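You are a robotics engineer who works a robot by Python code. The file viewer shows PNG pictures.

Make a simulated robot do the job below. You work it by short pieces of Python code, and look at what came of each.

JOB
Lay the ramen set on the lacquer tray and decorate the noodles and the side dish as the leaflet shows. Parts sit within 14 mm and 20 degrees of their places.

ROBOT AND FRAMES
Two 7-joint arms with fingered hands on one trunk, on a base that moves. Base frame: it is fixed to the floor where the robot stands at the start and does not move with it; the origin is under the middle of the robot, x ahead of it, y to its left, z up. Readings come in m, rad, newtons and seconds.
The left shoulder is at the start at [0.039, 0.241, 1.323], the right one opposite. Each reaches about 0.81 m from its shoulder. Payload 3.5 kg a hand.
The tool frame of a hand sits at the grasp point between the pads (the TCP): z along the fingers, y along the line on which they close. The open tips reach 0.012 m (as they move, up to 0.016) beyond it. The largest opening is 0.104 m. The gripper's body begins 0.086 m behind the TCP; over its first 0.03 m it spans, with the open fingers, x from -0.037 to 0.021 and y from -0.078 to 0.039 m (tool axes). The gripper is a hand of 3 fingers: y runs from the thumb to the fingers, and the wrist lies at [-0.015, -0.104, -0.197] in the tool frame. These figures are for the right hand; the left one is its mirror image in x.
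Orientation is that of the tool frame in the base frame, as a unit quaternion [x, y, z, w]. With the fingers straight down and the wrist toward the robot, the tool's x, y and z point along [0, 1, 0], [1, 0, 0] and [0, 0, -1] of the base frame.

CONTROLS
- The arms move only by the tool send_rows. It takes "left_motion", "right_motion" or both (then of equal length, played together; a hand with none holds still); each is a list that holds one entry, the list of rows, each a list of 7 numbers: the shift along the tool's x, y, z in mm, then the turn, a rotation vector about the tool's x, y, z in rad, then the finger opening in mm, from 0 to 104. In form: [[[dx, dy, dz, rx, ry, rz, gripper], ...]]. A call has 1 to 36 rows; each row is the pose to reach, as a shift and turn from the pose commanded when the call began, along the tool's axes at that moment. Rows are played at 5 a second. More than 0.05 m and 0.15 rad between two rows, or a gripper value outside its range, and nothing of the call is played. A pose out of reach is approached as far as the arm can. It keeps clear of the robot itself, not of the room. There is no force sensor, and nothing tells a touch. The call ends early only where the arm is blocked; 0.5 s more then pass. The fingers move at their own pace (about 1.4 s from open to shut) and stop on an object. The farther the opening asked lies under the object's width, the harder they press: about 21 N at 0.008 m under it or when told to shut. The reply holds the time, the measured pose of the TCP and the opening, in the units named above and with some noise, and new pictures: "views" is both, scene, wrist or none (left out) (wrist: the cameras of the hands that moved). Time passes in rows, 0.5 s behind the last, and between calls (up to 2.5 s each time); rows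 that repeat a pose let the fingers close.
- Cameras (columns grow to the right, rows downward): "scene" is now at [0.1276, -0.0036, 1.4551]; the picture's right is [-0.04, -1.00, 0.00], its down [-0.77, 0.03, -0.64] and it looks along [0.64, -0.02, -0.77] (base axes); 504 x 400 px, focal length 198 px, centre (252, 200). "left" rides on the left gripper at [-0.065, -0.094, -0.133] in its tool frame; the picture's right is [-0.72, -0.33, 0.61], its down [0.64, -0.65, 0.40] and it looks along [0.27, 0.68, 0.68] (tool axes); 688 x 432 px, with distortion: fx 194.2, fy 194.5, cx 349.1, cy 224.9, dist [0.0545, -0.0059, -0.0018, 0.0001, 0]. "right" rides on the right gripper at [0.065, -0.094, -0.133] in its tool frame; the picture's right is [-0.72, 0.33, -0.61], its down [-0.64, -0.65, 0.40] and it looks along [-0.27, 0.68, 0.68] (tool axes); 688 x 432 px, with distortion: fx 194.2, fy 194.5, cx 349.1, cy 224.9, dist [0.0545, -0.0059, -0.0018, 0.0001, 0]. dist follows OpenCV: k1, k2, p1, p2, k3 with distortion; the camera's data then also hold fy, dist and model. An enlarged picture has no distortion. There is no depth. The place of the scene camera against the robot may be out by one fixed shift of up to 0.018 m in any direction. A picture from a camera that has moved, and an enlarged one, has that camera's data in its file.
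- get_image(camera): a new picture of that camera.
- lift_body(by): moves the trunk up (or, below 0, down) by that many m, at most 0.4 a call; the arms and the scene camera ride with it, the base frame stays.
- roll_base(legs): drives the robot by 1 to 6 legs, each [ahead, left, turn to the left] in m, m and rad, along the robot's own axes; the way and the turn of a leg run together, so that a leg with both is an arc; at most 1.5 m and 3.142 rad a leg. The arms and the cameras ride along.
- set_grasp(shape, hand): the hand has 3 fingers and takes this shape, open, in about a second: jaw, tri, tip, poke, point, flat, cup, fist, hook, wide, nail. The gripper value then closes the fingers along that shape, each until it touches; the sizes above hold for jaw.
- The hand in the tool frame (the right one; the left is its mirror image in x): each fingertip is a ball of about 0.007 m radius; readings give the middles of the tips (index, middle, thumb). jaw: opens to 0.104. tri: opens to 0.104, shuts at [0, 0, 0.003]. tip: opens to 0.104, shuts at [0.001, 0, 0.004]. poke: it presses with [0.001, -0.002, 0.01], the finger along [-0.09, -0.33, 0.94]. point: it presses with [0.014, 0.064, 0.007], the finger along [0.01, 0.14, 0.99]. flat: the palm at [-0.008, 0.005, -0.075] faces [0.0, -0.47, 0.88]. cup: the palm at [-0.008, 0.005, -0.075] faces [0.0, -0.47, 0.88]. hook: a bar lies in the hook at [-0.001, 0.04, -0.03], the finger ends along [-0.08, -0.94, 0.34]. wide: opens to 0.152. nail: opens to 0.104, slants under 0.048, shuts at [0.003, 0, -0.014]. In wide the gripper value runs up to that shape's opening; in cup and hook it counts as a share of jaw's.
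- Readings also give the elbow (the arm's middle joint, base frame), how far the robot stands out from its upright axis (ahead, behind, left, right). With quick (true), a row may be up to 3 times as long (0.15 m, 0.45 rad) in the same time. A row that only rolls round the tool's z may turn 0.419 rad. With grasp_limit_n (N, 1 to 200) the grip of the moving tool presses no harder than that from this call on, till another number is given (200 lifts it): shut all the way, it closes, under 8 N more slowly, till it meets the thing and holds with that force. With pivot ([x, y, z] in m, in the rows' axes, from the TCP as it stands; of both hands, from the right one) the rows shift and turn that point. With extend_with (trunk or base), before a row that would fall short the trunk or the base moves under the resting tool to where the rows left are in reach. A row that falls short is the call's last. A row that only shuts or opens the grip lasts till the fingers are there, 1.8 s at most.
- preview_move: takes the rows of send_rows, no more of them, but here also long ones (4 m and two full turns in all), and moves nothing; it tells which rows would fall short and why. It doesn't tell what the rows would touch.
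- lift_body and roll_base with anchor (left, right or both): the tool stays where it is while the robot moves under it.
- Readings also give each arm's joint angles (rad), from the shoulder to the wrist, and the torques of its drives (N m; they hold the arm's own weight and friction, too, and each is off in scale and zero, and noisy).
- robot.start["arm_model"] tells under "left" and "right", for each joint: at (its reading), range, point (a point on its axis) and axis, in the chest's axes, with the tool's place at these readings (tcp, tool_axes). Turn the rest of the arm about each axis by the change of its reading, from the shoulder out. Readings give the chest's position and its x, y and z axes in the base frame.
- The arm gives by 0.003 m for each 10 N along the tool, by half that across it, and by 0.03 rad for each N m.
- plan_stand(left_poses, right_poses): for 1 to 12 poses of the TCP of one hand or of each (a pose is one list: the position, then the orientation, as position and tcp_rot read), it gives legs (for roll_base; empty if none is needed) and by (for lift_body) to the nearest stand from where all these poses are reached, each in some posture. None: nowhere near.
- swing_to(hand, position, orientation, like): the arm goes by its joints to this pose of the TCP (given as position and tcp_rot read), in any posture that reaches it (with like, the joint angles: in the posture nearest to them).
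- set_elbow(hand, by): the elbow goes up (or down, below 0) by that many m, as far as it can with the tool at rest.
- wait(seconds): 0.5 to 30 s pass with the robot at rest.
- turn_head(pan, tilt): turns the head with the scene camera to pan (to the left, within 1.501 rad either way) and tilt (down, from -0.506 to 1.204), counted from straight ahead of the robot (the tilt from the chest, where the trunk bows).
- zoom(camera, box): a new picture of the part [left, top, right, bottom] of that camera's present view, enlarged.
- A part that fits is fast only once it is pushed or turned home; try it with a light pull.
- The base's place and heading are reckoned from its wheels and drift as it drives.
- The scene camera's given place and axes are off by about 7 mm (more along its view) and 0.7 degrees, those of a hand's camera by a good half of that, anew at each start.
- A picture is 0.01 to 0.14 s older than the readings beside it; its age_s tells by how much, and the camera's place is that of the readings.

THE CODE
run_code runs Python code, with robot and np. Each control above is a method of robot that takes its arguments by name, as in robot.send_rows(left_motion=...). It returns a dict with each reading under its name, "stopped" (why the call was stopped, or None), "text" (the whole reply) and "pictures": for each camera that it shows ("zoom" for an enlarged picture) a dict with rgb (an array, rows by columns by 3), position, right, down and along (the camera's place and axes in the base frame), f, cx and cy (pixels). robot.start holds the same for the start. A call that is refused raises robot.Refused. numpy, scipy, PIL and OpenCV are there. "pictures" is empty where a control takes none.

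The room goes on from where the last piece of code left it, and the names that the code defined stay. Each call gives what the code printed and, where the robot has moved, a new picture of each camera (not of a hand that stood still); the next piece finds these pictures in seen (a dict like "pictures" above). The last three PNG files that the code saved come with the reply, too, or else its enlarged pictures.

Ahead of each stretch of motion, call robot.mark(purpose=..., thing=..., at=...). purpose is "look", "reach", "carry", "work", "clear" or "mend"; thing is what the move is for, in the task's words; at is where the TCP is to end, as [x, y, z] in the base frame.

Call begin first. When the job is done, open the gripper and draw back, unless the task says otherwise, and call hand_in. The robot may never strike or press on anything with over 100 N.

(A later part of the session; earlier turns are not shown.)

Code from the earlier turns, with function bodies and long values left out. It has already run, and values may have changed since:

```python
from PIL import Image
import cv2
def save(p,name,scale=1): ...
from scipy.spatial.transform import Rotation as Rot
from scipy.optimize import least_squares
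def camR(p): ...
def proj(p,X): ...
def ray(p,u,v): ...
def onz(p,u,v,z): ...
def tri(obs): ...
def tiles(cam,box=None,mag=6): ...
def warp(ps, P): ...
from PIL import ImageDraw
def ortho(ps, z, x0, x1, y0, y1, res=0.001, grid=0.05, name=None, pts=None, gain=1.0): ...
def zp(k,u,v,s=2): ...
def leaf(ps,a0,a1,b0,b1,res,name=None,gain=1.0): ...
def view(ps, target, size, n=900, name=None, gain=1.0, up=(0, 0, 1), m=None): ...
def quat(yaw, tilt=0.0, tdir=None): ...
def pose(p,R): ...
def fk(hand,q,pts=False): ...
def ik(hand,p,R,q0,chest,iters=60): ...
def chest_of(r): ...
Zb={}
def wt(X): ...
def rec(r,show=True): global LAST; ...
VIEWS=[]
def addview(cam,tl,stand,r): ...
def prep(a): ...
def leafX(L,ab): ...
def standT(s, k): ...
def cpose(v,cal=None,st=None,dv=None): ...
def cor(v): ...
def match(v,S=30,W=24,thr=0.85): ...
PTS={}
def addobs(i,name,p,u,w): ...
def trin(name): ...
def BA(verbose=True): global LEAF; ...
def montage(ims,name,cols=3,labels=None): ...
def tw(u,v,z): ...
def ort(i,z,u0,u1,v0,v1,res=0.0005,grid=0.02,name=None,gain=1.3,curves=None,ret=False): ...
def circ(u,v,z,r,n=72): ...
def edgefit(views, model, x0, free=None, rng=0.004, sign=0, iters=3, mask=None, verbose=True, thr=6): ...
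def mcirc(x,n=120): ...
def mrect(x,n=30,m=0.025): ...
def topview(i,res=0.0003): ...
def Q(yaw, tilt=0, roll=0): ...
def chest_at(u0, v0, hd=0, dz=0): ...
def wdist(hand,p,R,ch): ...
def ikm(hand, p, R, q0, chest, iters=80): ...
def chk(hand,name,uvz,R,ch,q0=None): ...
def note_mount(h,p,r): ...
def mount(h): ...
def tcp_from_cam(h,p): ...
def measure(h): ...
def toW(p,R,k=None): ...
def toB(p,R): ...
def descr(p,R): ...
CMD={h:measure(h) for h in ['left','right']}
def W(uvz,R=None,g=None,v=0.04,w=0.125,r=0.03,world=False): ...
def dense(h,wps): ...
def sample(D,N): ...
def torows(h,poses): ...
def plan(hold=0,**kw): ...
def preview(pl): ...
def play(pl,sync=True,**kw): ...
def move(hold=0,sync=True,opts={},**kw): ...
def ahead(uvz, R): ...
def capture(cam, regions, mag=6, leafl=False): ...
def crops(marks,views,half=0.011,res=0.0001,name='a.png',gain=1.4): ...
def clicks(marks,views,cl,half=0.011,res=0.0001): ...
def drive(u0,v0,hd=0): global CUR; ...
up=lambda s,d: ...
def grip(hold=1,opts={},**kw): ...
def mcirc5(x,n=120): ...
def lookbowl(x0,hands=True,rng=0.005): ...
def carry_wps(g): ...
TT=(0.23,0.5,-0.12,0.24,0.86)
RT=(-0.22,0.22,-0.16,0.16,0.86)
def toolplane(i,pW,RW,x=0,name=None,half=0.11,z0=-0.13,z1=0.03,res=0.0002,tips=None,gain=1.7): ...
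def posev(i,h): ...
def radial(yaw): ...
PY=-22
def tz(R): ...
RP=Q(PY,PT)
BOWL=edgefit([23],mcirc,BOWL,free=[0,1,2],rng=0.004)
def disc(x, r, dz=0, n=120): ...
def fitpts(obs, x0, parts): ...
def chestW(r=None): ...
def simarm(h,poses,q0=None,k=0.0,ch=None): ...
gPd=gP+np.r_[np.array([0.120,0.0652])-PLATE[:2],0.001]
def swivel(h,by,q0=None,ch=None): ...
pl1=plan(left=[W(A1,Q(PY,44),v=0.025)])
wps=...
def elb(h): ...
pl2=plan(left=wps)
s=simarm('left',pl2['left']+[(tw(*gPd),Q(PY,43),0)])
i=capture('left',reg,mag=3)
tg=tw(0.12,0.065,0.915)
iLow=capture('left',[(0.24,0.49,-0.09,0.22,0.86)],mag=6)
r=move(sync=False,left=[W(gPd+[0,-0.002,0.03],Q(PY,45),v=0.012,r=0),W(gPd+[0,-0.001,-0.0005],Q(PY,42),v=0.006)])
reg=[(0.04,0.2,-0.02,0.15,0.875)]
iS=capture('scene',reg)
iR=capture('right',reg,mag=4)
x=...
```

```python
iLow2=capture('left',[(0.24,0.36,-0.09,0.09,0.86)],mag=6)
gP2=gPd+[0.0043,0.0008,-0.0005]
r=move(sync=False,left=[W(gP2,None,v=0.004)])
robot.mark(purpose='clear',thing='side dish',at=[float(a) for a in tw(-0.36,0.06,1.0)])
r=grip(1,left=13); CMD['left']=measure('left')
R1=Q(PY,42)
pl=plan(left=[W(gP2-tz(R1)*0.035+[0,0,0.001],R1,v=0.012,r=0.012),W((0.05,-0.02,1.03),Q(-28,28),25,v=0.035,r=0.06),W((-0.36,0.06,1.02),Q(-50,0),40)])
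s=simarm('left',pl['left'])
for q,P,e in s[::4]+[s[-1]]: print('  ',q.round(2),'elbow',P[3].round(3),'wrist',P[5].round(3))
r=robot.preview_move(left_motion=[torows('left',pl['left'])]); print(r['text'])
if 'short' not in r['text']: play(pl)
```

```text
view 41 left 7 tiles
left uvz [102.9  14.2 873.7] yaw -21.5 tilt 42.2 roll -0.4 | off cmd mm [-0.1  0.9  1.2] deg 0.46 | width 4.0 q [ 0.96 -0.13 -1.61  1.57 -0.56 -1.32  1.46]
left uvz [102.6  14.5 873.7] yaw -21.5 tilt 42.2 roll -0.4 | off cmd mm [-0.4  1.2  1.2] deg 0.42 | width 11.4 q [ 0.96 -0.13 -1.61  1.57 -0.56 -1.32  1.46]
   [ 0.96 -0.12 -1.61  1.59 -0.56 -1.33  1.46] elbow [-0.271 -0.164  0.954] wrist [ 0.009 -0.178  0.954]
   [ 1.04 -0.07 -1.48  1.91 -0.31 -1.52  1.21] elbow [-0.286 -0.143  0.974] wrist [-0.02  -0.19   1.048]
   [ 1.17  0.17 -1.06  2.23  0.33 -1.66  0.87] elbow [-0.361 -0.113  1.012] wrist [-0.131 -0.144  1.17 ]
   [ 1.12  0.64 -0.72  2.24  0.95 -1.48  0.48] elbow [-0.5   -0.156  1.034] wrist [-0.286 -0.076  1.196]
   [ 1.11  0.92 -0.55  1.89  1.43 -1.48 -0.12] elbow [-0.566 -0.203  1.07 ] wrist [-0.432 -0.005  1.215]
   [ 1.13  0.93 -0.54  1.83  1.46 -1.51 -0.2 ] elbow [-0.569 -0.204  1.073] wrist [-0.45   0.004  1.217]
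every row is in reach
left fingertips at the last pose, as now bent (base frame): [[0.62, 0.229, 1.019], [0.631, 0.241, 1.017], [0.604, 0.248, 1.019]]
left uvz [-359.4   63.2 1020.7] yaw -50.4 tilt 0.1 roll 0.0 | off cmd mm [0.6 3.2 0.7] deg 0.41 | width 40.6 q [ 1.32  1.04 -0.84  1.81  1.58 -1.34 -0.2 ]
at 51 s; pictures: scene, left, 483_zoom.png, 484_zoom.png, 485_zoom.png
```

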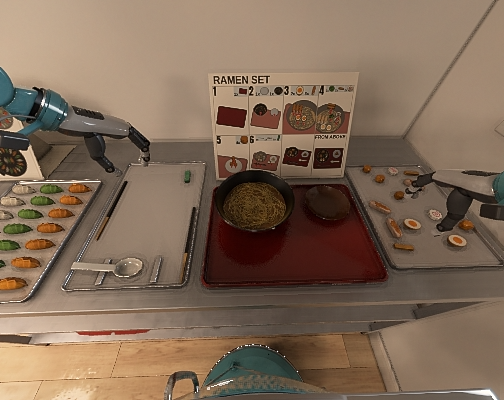

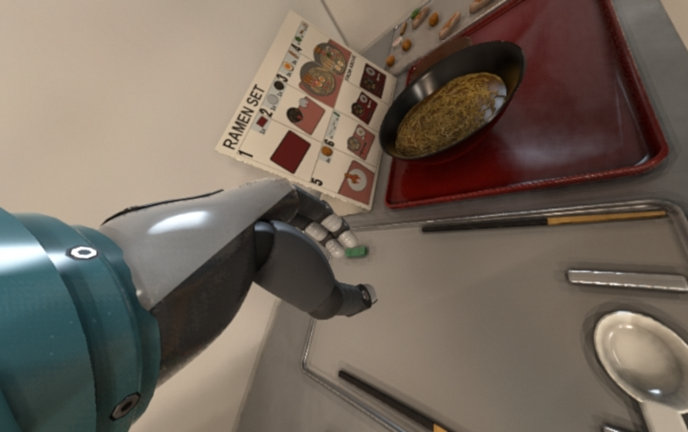

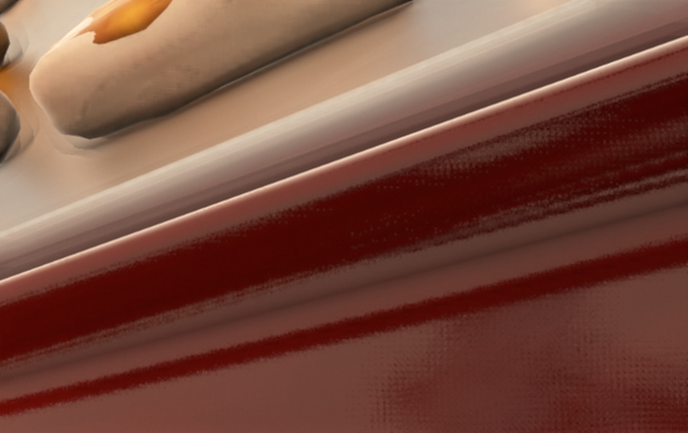

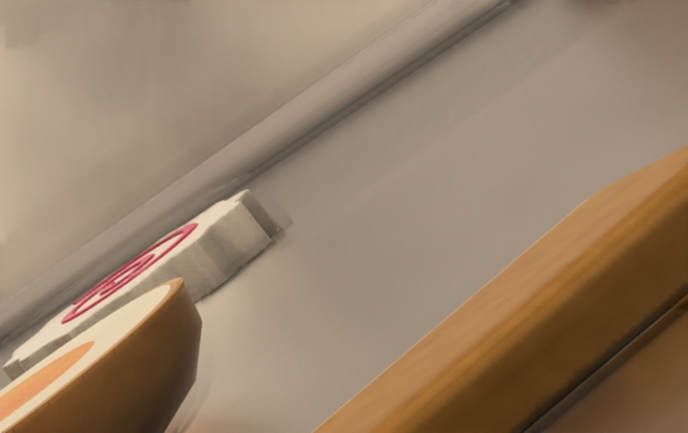

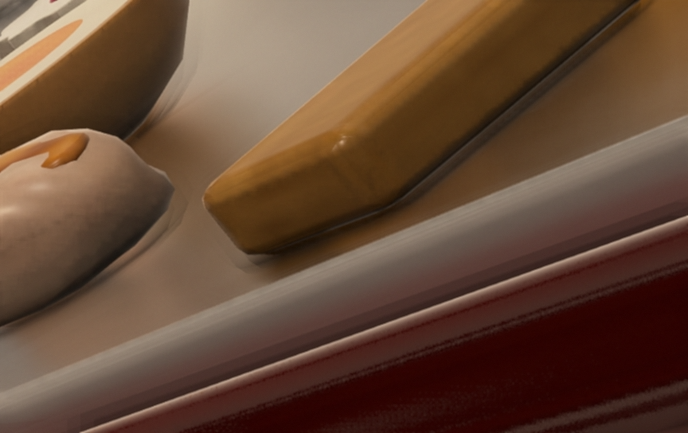

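```python
iS=capture('scene',[RT,TT,(-0.19,0.02,-0.07,0.14,0.938)],leafl=True); iL=capture('left',[(-0.19,0.02,-0.07,0.14,0.92),TT],leafl=True,mag=5)
print(match(iS),match(iL)); BA()
BOWL=edgefit([iS,iL],mcirc,BOWL,rng=0.003); PLATE=edgefit([iS],mcirc,[0.12,0.065,0.878,0.0625],free=[0,1],rng=0.004)
TRAY=edgefit([iS,0,1,2,4],mrect,[0.0,0.0015,0.862,0.211,0.1486,0],rng=0.003)
_e,_a=np.meshgrid(np.linspace(-np.pi/2,np.pi/2,41),np.linspace(0,2*np.pi,120,endpoint=False))
def spw(x,k): return np.sign(x)*np.abs(x)**k
def sq(x):  # u,v,z centre, angle(deg of long axis from +u), a,b,c, e_xy, e_z
    u,v,z,t,a,b,c,e2,e1=x
    P=np.stack([a*spw(np.cos(_e),e1)*spw(np.cos(_a),e2),b*spw(np.cos(_e),e1)*spw(np.sin(_a),e2),c*spw(np.sin(_e),e1)],-1).reshape(-1,3)
    return Rot.from_euler('z',t,degrees=True).apply(P)+[u,v,z]
def silfit(views,shape,x0,free,size=0.09,n=360,rng=0.003,iters=4,name=None,prior=None,show=True,nd=64):
    x=np.array(x0,float); pvs=[view(cor(i),tw(*x[:3]),size,n) for i in views]
    ang=np.linspace(0,2*np.pi,nd,endpoint=False); D=np.c_[np.cos(ang),np.sin(ang)]
    def sup(pv,x):
        c=proj(pv,tw(*shape(x).T)); s=c@D.T; j=s.argmax(0); return c[j],s.max(0)
    sc=np.array([.001,.001,.001,2,.001,.001,.001,.1,.1]+[1]*5)[:len(x)]
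    for it in range(iters):
        obs=[]
        for pv in pvs:
            c,s=sup(pv,x); ts=np.linspace(-1,1,31)*rng/size*n; Qp=(c[:,None,:]+ts[None,:,None]*D[:,None,:]).astype(np.float32)
            lab=cv2.cvtColor(cv2.GaussianBlur(pv['rgb'],(0,0),1.0),cv2.COLOR_RGB2LAB).astype(np.float32)*np.array([0.5,1.5,1.5],np.float32)
            a=cv2.remap(lab,Qp[...,0]-.5,Qp[...,1]-.5,cv2.INTER_LINEAR); m=np.linalg.norm(np.gradient(a,axis=1),axis=2)/(ts[1]-ts[0])
            j=m.argmax(1); ok=(j>0)&(j<30)&(m.max(1)>0.7)&(a[...,0].min(1)>1); obs.append((ok,s+ts[j]))
        def f(y):
            xx=x.copy(); xx[free]=y*sc[free]
            return np.concatenate([(sup(pv,xx)[1]-s)[ok]*size/n*1000 for pv,(ok,s) in zip(pvs,obs)]+[(y-np.array(x0)[free]/sc[free])*0.05])
        s_=least_squares(f,x[free]/sc[free],loss='cauchy',f_scale=0.4,diff_step=None,jac=lambda y:approx_fp(f,y)); x[free]=s_.x*sc[free]; rng=max(rng*.65,0.001)
    ims=[]
    for pv in pvs:
        im=Image.fromarray((255*(pv['rgb']/255.)**(1/1.3)).astype(np.uint8)); d=ImageDraw.Draw(im)
        for a,b in sup(pv,x)[0]: d.ellipse([a-1,b-1,a+1,b+1],fill=(255,0,255))
        ims.append(np.array(im))
    if name: montage(ims,name,len(ims))
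    if show: print(np.r_[x[:3]*1000,x[3],x[4:7]*1000,x[7:]].round(2),'res',np.median(np.abs(s_.fun)).round(2))
    return x,ims
def approx_fp(f,y,h=0.05):
    return np.array([(f(y+h*e)-f(y-h*e))/(2*h) for e in np.eye(len(y))]).T
O={}; IM=[]
for nm,x0 in {'c1':[0.283,-0.019,0.860,88,0.029,0.008,0.009,.6,.6],'c2':[0.274,0.049,0.860,135,0.029,0.008,0.009,.6,.6]}.items():
    O[nm],ims=silfit([iS,24,38,41,1],sq,x0,list(range(9)),n=300); IM+=ims
O['c3'],ims=silfit([iS,3,38,iL,1],sq,np.r_[0.413,0.133,O['c2'][2],135,O['c2'][4:]],[0,1,2,3],n=300,rng=0.005,iters=5); IM+=ims
montage(IM,'a.png',5)
```

```text
view 42 scene 17 tiles
view 43 left 9 tiles
89 90
rms 0.4742796150557321 it 3 leaf [ 0.7655  0.1098  0.8486  0.2297 -0.9962  0.0019  0.489   0.1321  0.8779  0.0293 -0.0584] [0.0008 0.0007 0.0011]
scene [-0.0108 -0.0045 -0.0189 -0.0002 -0.0022 -0.0075] [0.0013 0.0015 0.0013 0.0017 0.0016 0.0014]
left [ 0.0005  0.0004  0.0007 -0.0007  0.0011 -0.005 ] [0.0008 0.0008 0.0007 0.0012 0.0012 0.0011]
right [ 0.0019  0.0003  0.002   0.0046 -0.0005  0.0055] [0.001  0.0008 0.0007 0.0015 0.0013 0.0012]
{1: array([-0.0016,  0.0011, -0.0018])}
[-0.085  0.036  0.939  0.099] [120, 119] med res mm 0.14
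[0.1215 0.0643 0.878  0.0625] [120] med res mm 0.08
[0.0005 0.0005 0.8631 0.2097 0.1474 0.0023] [112, 120, 120, 120, 116] med res mm 0.26
code48:7: RuntimeWarning: overflow encountered in power
  def spw(x,k): return np.sign(x)*np.abs(x)**k
code48:7: RuntimeWarning: divide by zero encountered in power
  def spw(x,k): return np.sign(x)*np.abs(x)**k
code48:7: RuntimeWarning: invalid value encountered in multiply
  def spw(x,k): return np.sign(x)*np.abs(x)**k
code48:11: RuntimeWarning: invalid value encountered in matmul
  return Rot.from_euler('z',t,degrees=True).apply(P)+[u,v,z]
code15:4: RuntimeWarning: invalid value encountered in multiply
  return C+u[...,None]*U+v[...,None]*Vv+z[...,None]*np.array([0,0,1.])
code15:4: RuntimeWarning: invalid value encountered in add
  return C+u[...,None]*U+v[...,None]*Vv+z[...,None]*np.array([0,0,1.])
[282.67 -15.19 859.88  87.7   28.69   9.24   9.14   0.6    0.45] res 0.28
[273.42  51.2  861.17 132.72  28.14   7.8    8.66   0.27   0.52] res 0.3
[422.87 138.55 861.22 139.12  28.14   7.8    8.66   0.27   0.52] res 0.4
at 51 s; pictures: a.png
```

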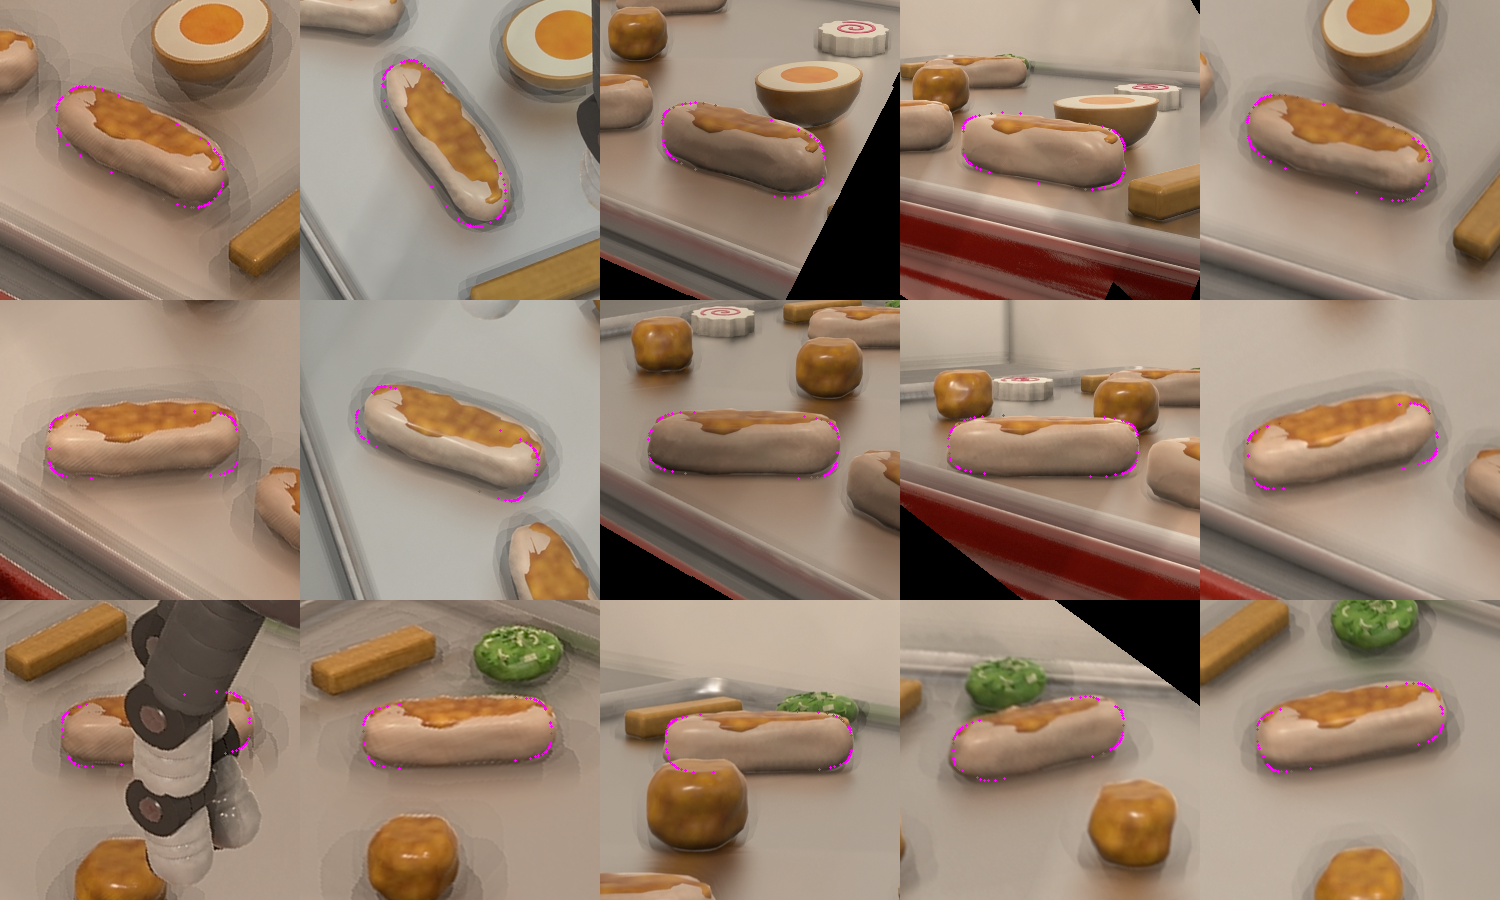

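```python
def mell(x,n=72):
    u,v,z,a,b,t=x; s=np.linspace(0,2*np.pi,n,endpoint=False); R=Rot.from_euler('z',t).as_matrix()
    P=np.c_[a*np.cos(s),b*np.sin(s),0*s]; N=np.c_[b*np.cos(s),a*np.sin(s),0*s]; N/=np.linalg.norm(N,axis=1)[:,None]
    return P@R.T+[u,v,z],N@R.T
def yolk(i,uvz):
    a=ort(i,uvz[2],uvz[0]-.02,uvz[0]+.02,uvz[1]-.02,uvz[1]+.02,res=0.0001,ret=True,gain=1).astype(float)
    m=((a[...,0]-a[...,2])/(a.sum(2)+1)>0.36).astype(np.uint8); n,l,st,ce=cv2.connectedComponentsWithStats(cv2.morphologyEx(m,cv2.MORPH_OPEN,np.ones((15,15))))
    if n<2: return None
    k=1+np.argmin(np.linalg.norm(ce[1:]-200,axis=1)); return np.array([uvz[0]-.02+(ce[k,0]+.5)*1e-4,uvz[1]+.02-(ce[k,1]+.5)*1e-4,uvz[2]]),st[k,4]*0.01
def obs_pt(i,nm,uvz):
    o,R=cpose(VIEWS[i]); d=R.T@(tw(*uvz)-o); d/=np.linalg.norm(d); VIEWS[i]['obs']=[a for a in VIEWS[i]['obs'] if a[0]!=nm]+[(nm,d)]
for nm,p_,vs in [('e1',(0.332,-0.009,0.869),[0,3,1,23,42,38,43]),('e2',(0.417,-0.060,0.869),[3,23,42,24,8,43])]:
    for i in vs:
        y=yolk(i,p_); print(nm,i,y)
        if y and 270<y[1]<350: obs_pt(i,nm,y[0])
MK={'n1':(0.418,0.024,0.862),'n2':(0.388,0.206,0.862),'c1n':(0.283,0.002,0.868),'c1h':(0.283,-0.042,0.866),'c3n':(0.411,0.152,0.868)}
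VS=[0,3,1,42,24,38,43]
crops(MK,VS)
```

```text
e1 0 (array([ 0.3331, -0.0082,  0.869 ]), np.float64(288.03000000000003))
e1 3 (array([ 0.3331, -0.0083,  0.869 ]), np.float64(290.19))
e1 1 (array([ 0.3331, -0.008 ,  0.869 ]), np.float64(290.89))
e1 23 (array([ 0.3331, -0.0082,  0.869 ]), np.float64(297.85))
e1 42 (array([ 0.333 , -0.0082,  0.869 ]), np.float64(297.85))
e1 38 (array([ 0.3129, -0.015 ,  0.869 ]), np.float64(5.96))
e1 43 None
e2 3 (array([ 0.4191, -0.0592,  0.869 ]), np.float64(289.64))
e2 23 (array([ 0.419 , -0.0591,  0.869 ]), np.float64(298.74))
e2 42 (array([ 0.4189, -0.0591,  0.869 ]), np.float64(298.92))
e2 24 (array([ 0.4191, -0.0589,  0.869 ]), np.float64(294.46))
e2 8 None
e2 43 None
at 51 s; pictures: a.png
```

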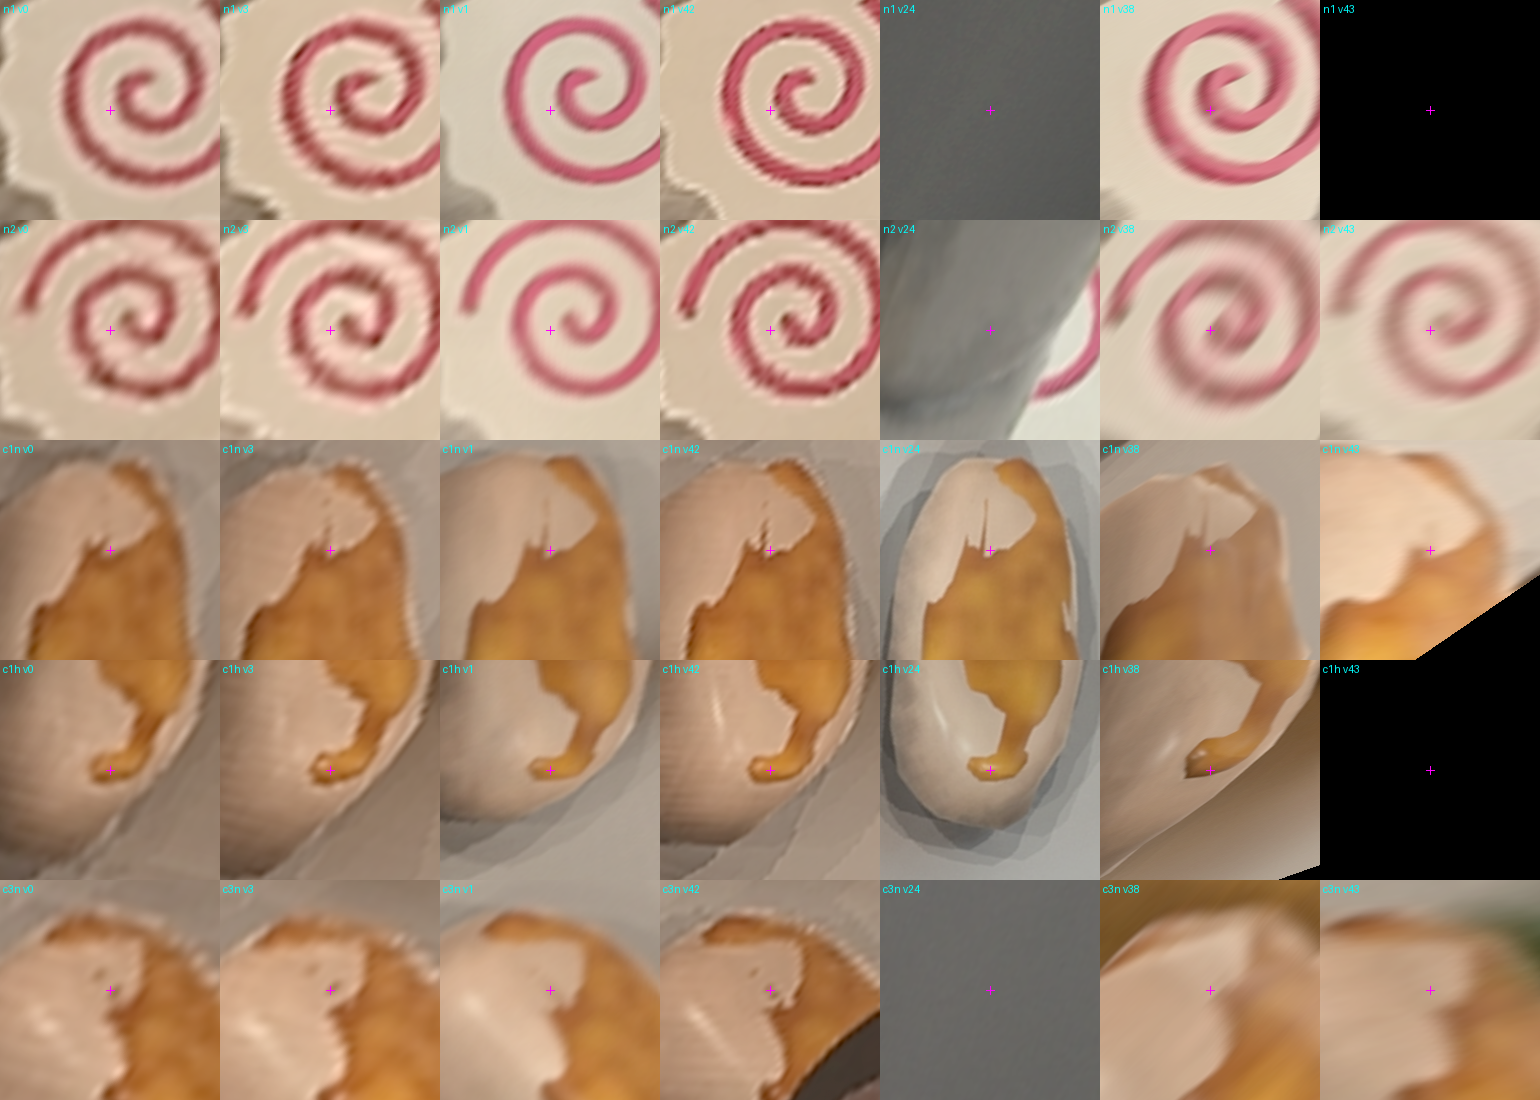

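```python
clicks(MK,VS,[(152,76),(376,76),(594,75),(811,76),(1247,72),(30,314),(245,316),(469,310),(686,315),(1109,322),(1340,312),(110,557),(329,556),(549,556),(768,557),(988,556),(1203,549),(90,772),(310,770),(528,768),(748,770),(967,766),(1186,763)])
BA(); print({n:wt(PTS[n]) for n in ['e1','e2','n1','n2','c1n','c1h']})
v0=dict(VIEWS[0]); v0['tiles']=[Zb['s2']]
tg=tw(0.53,0.15,1.05)
iW=capture('left',[(0.45,0.6,-0.1,0.3,1.05),(0.45,0.6,-0.1,0.3,0.85)],mag=4)
p1=view(cor(v0),tg,0.4,520); p2=view(cor(3),tg,0.4,520); p3=view(cor(iW) if iW else cor(43),tg,0.4,520)
montage([p1['rgb'],p2['rgb'],p3['rgb']],'a.png',3)
p=robot.get_image(camera='right')['pictures']['right']; save(p,'b.png',1.5)
```

```text
rms 0.46728332993820515 it 1 leaf [ 0.7653  0.1098  0.8487  0.2297 -0.9956  0.0019  0.4887  0.1321  0.8774  0.0292 -0.0584] [0.0007 0.0006 0.0009]
scene [-0.0108 -0.0046 -0.0187 -0.0003 -0.0023 -0.0077] [0.0012 0.0014 0.0012 0.0016 0.0014 0.0012]
left [ 0.0006  0.0003  0.0008 -0.0008  0.0011 -0.0051] [0.0008 0.0007 0.0006 0.0011 0.0012 0.001 ]
right [ 0.0018  0.0001  0.0021  0.0045 -0.0005  0.0054] [0.0009 0.0007 0.0007 0.0014 0.0012 0.0011]
{1: array([-0.0017,  0.0011, -0.0019])}
{'e1': array([ 0.3332, -0.008 ,  0.8686]), 'e2': array([ 0.419 , -0.059 ,  0.8688]), 'n1': array([0.422 , 0.0274, 0.862 ]), 'n2': array([0.3799, 0.2081, 0.8615]), 'c1n': array([0.2825, 0.0013, 0.8681]), 'c1h': array([ 0.2804, -0.042 ,  0.8663])}
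view 44 left 1 tiles
at 51 s; pictures: a.png, b.png
```

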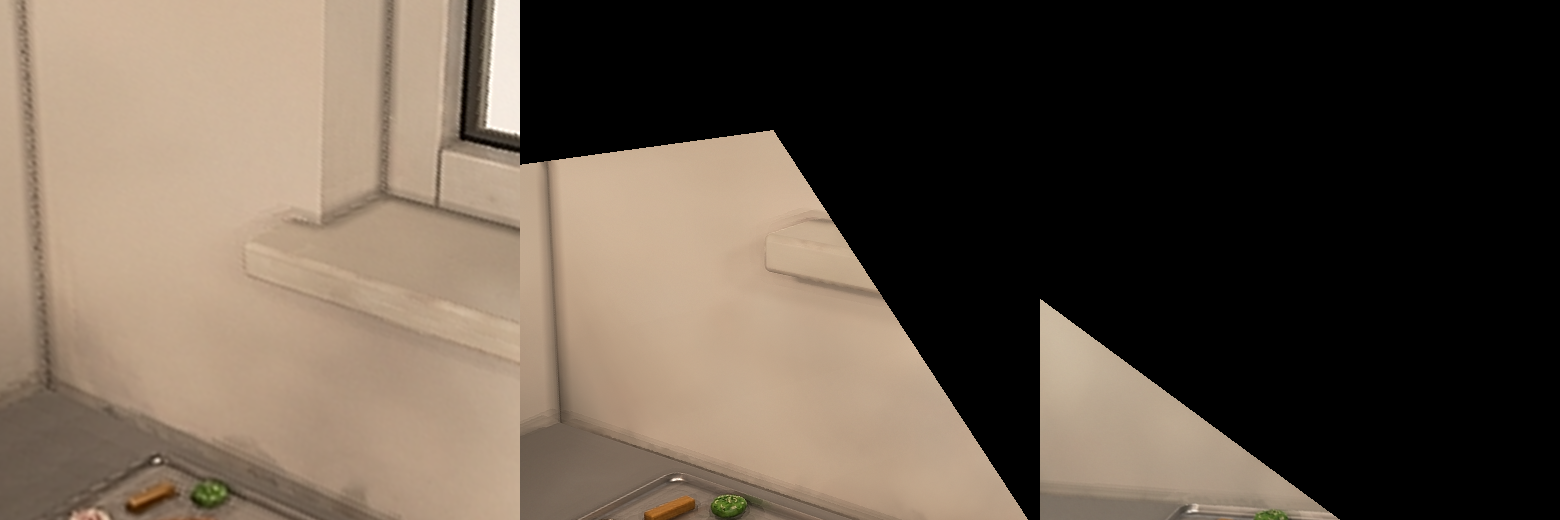

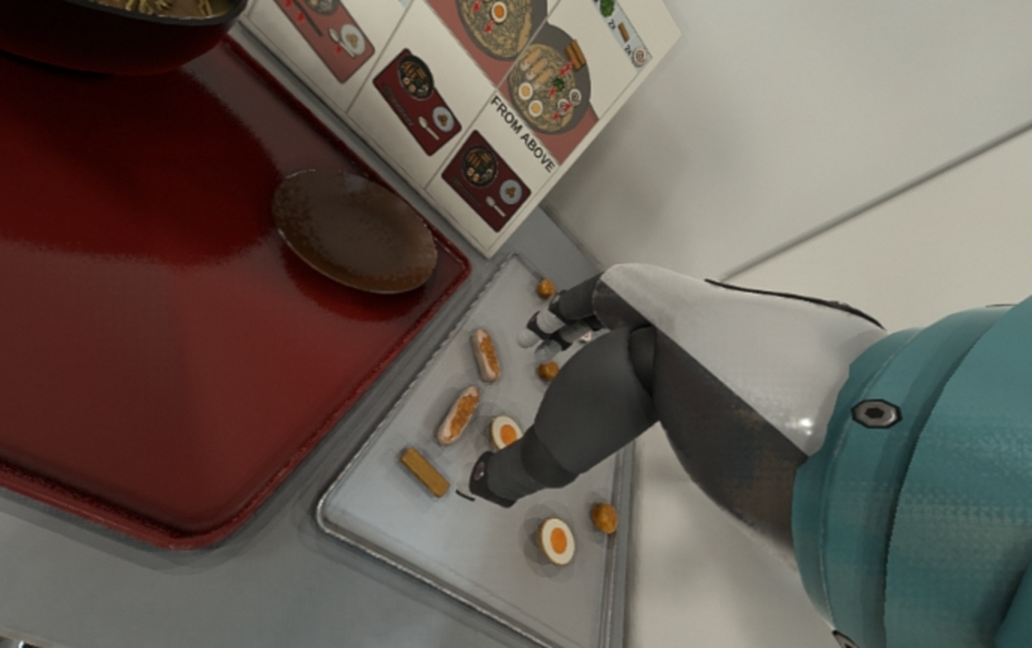

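```python
for nm,a,b in [('sill top front',(246,243),(246,236)),('sill bottom front',(246,274),(246,269)),('sill at wall',(286,215),(290,218)),('corner',(50,388),(41,421))]:
    X,e=tri([(p1,)+a,(p2,)+b]); print(nm,wt(X),e)
FL=0.851
for nm in ['e1','e2']:
    c=wt(PTS[nm]); O[nm]=edgefit([23,42,3,24] if nm=='e2' else [23,42,3,1],mell,[c[0],c[1],c[2],0.0205,0.0155,-0.15 if nm=='e1' else 0.1],free=[0,1,3,4,5],rng=0.002,sign=-1)
    print(np.degrees(O[nm][5]))
ort(42,0.8685,0.24,0.50,-0.10,0.23,res=0.00025,grid=0.01,name='a.png')
ort(1,0.8685,0.24,0.50,-0.10,0.23,res=0.00025,grid=0.01,name='b.png')
ims=[ort(i,0.861,0.36,0.50,0.12,0.235,res=0.0002,grid=0.01) for i in (1,23,43,3)]; montage(ims,'c.png',2)
```

```text
sill top front [0.4994 0.1393 1.0768] [0.0005, 0.0005]
sill bottom front [0.5008 0.1405 1.0509] [0.0005, 0.0005]
sill at wall [0.5596 0.1455 1.0787] [0.002, 0.002]
corner [0.5284 0.4003 0.8547] [0.0012, 0.0012]
[ 0.3329 -0.0081  0.8686  0.0195  0.015  -0.2921] [72, 72, 72, 72] med res mm 0.07
-16.735612143197155
[ 0.4188 -0.059   0.8688  0.0195  0.015  -0.0113] [72, 72, 72, 72] med res mm 0.07
-0.6448374774221135
at 51 s; pictures: a.png, b.png, c.png
```

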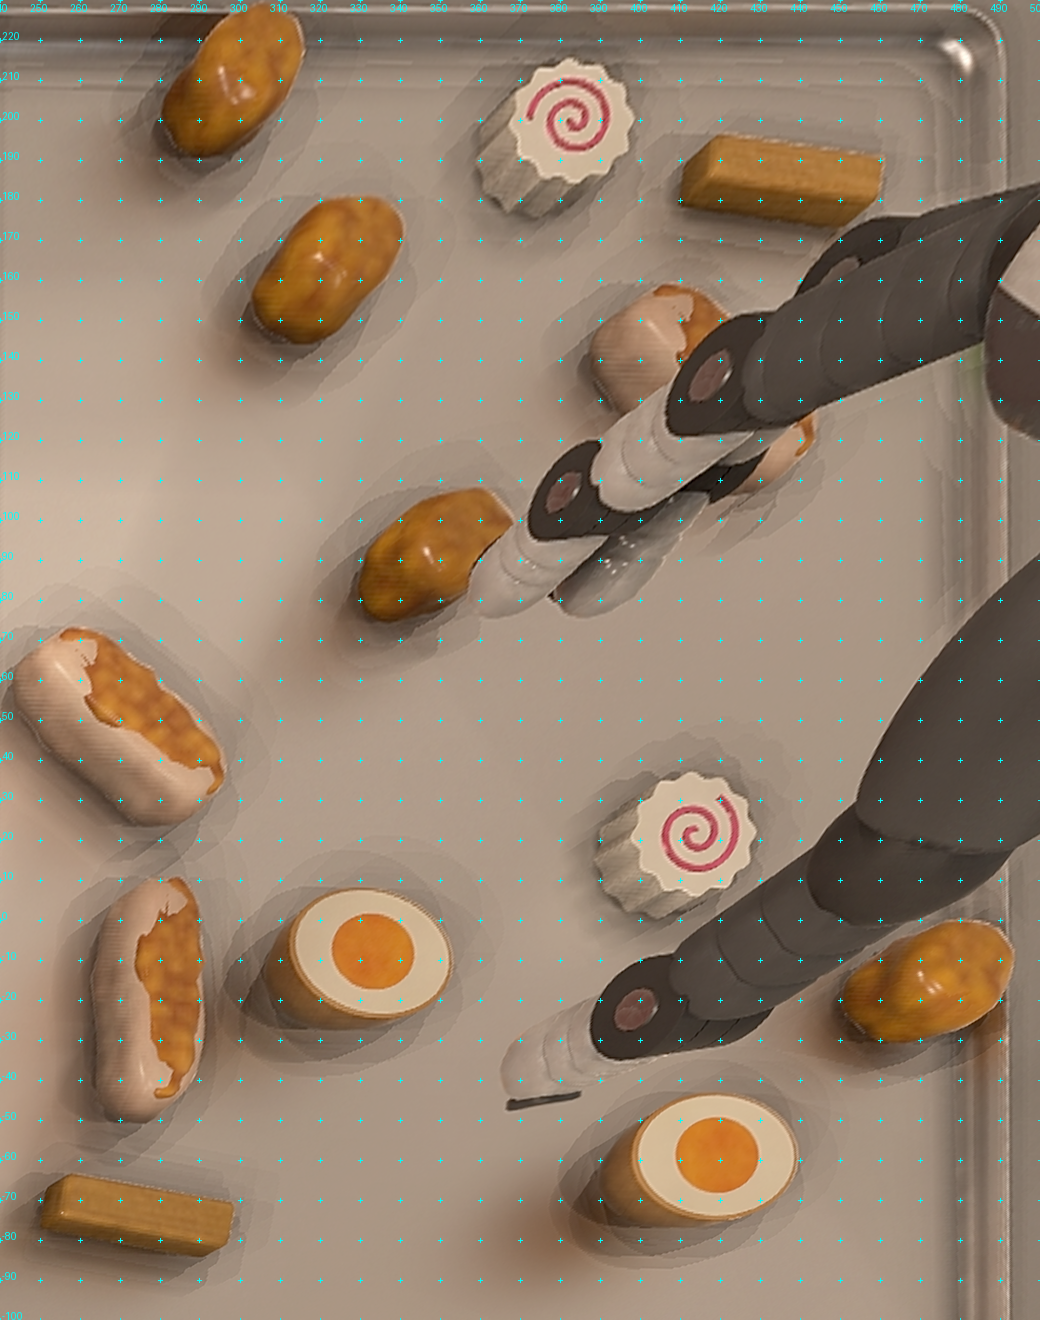

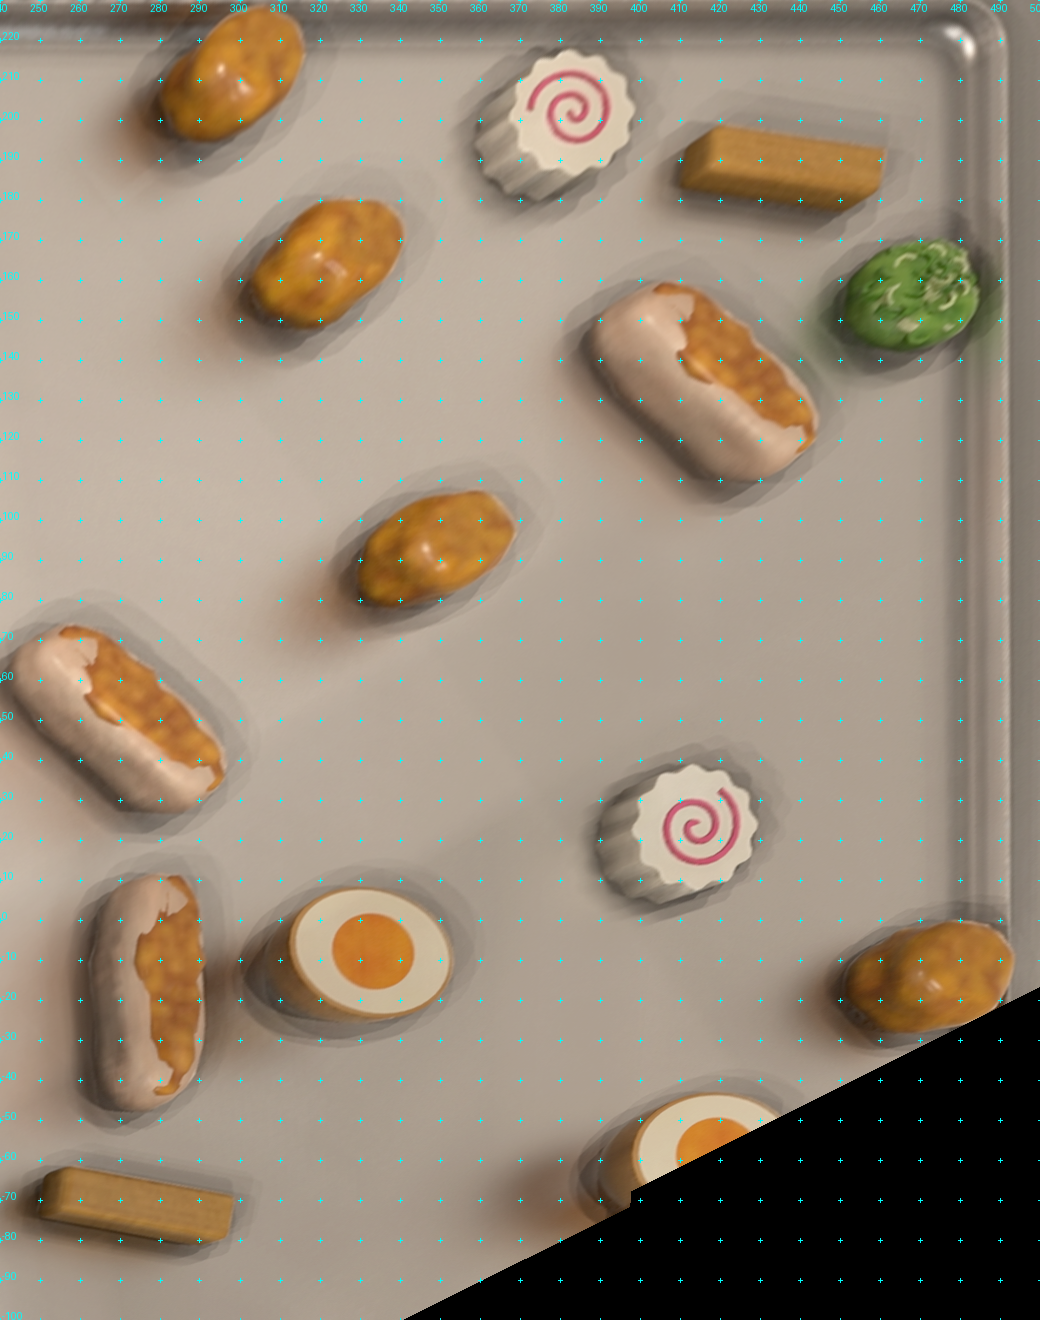

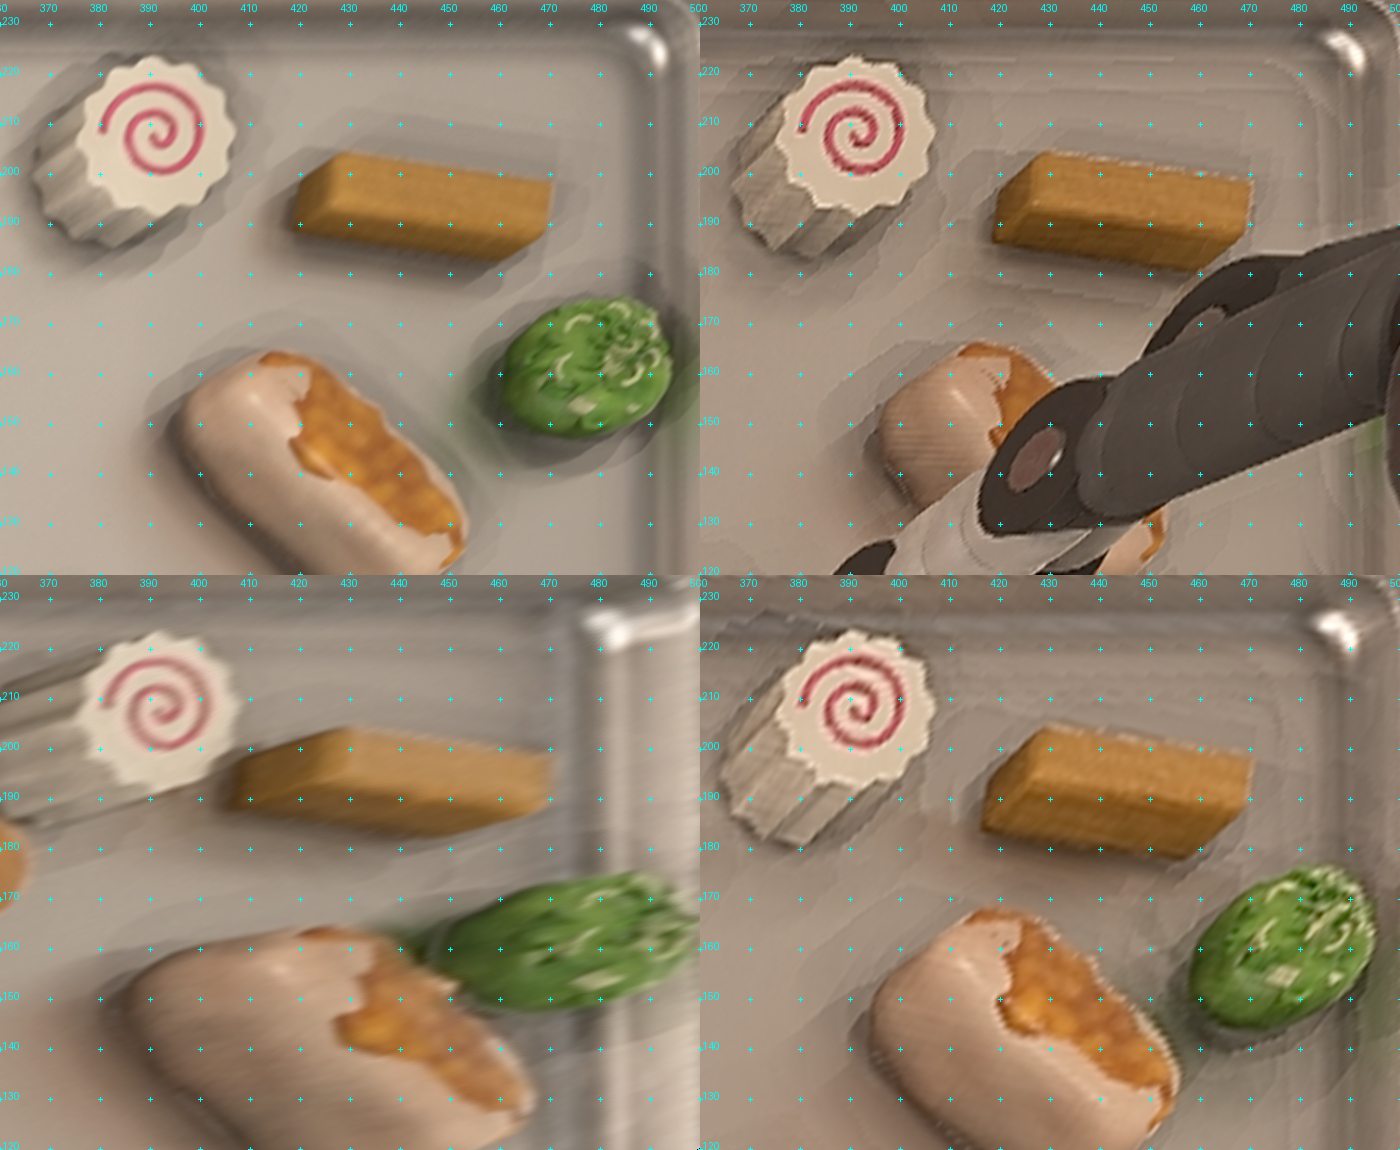

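```python
pL_,RL_=toW(*measure('left')); c=wt(pL_)
ia=capture('scene',[(c[0]-.08,c[0]+.06,c[1]-.06,c[1]+.06,c[2]),(c[0]-.08,c[0]+.06,c[1]-.06,c[1]+.06,c[2]+.06)])
ib=capture('left',[(c[0]-.05,c[0]+.05,c[1]-.05,c[1]+.05,c[2]),(c[0]-.05,c[0]+.05,c[1]-.05,c[1]+.05,c[2]+.04)],mag=3)
tg=pL_+RL_.apply([0,0,-0.02])
q1=view(cor(ia),tg,0.13,700,gain=1.7); q2=view(cor(ib),tg,0.13,700,gain=1.7)
p35,R35=toW(*tcp_from_cam('left',VIEWS[35]['native']),1); tg2=p35+R35.apply([0,0,-0.02])
q3=view(cor(37),tg2,0.11,700,gain=1.7); q4=view(cor(35),tg2,0.11,700,gain=1.7)
montage([q1['rgb'],q2['rgb']],'a.png',2); montage([q3['rgb'],q4['rgb']],'b.png',2); print(LAST['left_fingertips'])
```

```text
view 45 scene 4 tiles
view 46 left 2 tiles
[[-0.0059, 0.0269, 0.0037], [0.0111, 0.0275, 0.0038], [0.0007, -0.0273, 0.003]]
at 51 s; pictures: a.png, b.png
```

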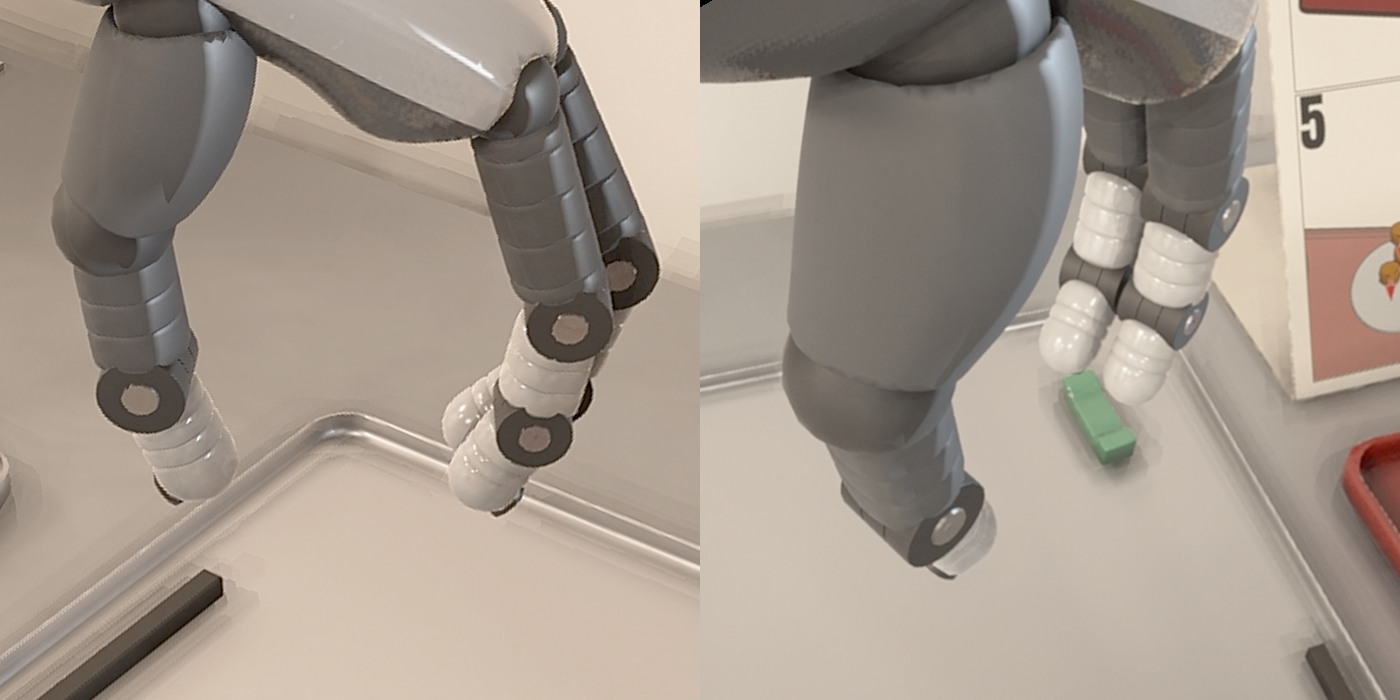

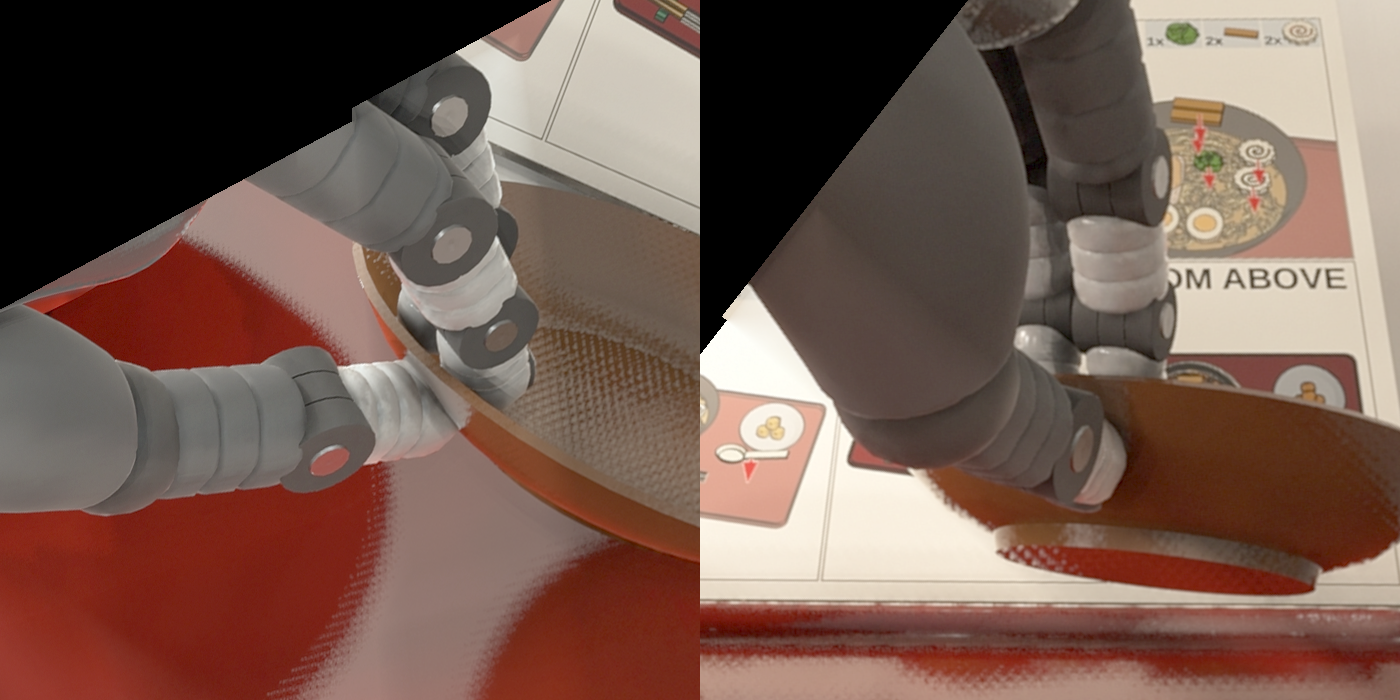

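```python
def tl(X,p,R): return (R.inv().apply(X-p)*1000).round(1)
for nm,a,b in [('thumb IP',(140,399),(250,525)),('index DIP',(535,438),(491,322)),('index PIP',(569,328),(531,213)),('index tip',(482,477),(435,372)),('thumb MCP',(107,226),(160,388))]:
    X,e=tri([(q1,)+a,(q2,)+b]); print('40:',nm,tl(X,pL_,RL_),e)
for nm,a,b in [('thumb IP',(329,461),(382,449)),('index DIP',(501,335),(467,322)),('index PIP',(451,245),(461,177))]:
    X,e=tri([(q3,)+a,(q4,)+b]); print('shut:',nm,tl(X,p35,R35),e)
def onx(p,u,v,x,pp,RR):
    o,d=ray(p,u,v); o=RR.inv().apply(o-pp); d=RR.inv().apply(d); return ((o+d*(x-o[0])/d[0])*1000).round(1)
print('middle PIP 40',onx(q1,621,273,0.003,pL_,RL_),'shut',onx(q3,449,117,0.003,p35,R35))
for t in LAST['left_fingertips']: print(proj(q1,pL_+RL_.apply(t)),proj(q2,pL_+RL_.apply(t)))
```

```text
40: thumb IP [ -7.1 -38.7 -15.5] [0.0004, 0.0004]
40: index DIP [-13.3  33.6  -8.2] [0.0002, 0.0002]
40: index PIP [-16.1  38.6 -34. ] [0.0005, 0.0005]
40: index tip [-5.5 25.1  5. ] [0.0008, 0.0008]
40: thumb MCP [  1.  -43.6 -47.4] [0.0001, 0.0001]
shut: thumb IP [ -8.3 -15.5 -16.2] [0.0003, 0.0003]
shut: index DIP [-12.6  16.8  -8.3] [0.0004, 0.0004]
shut: index PIP [-15.3  25.7 -32.5] [0.0003, 0.0003]
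middle PIP 40 [  3.   50.3 -33.2] shut [  3.   38.4 -31.3]
[494.104 468.72 ] [441.0232 367.1401]
[488.8666 419.3408] [377.9098 336.0939]
[206.6018 454.7064] [264.0961 521.6881]
at 51 s; pictures: none, as the robot has not moved
```

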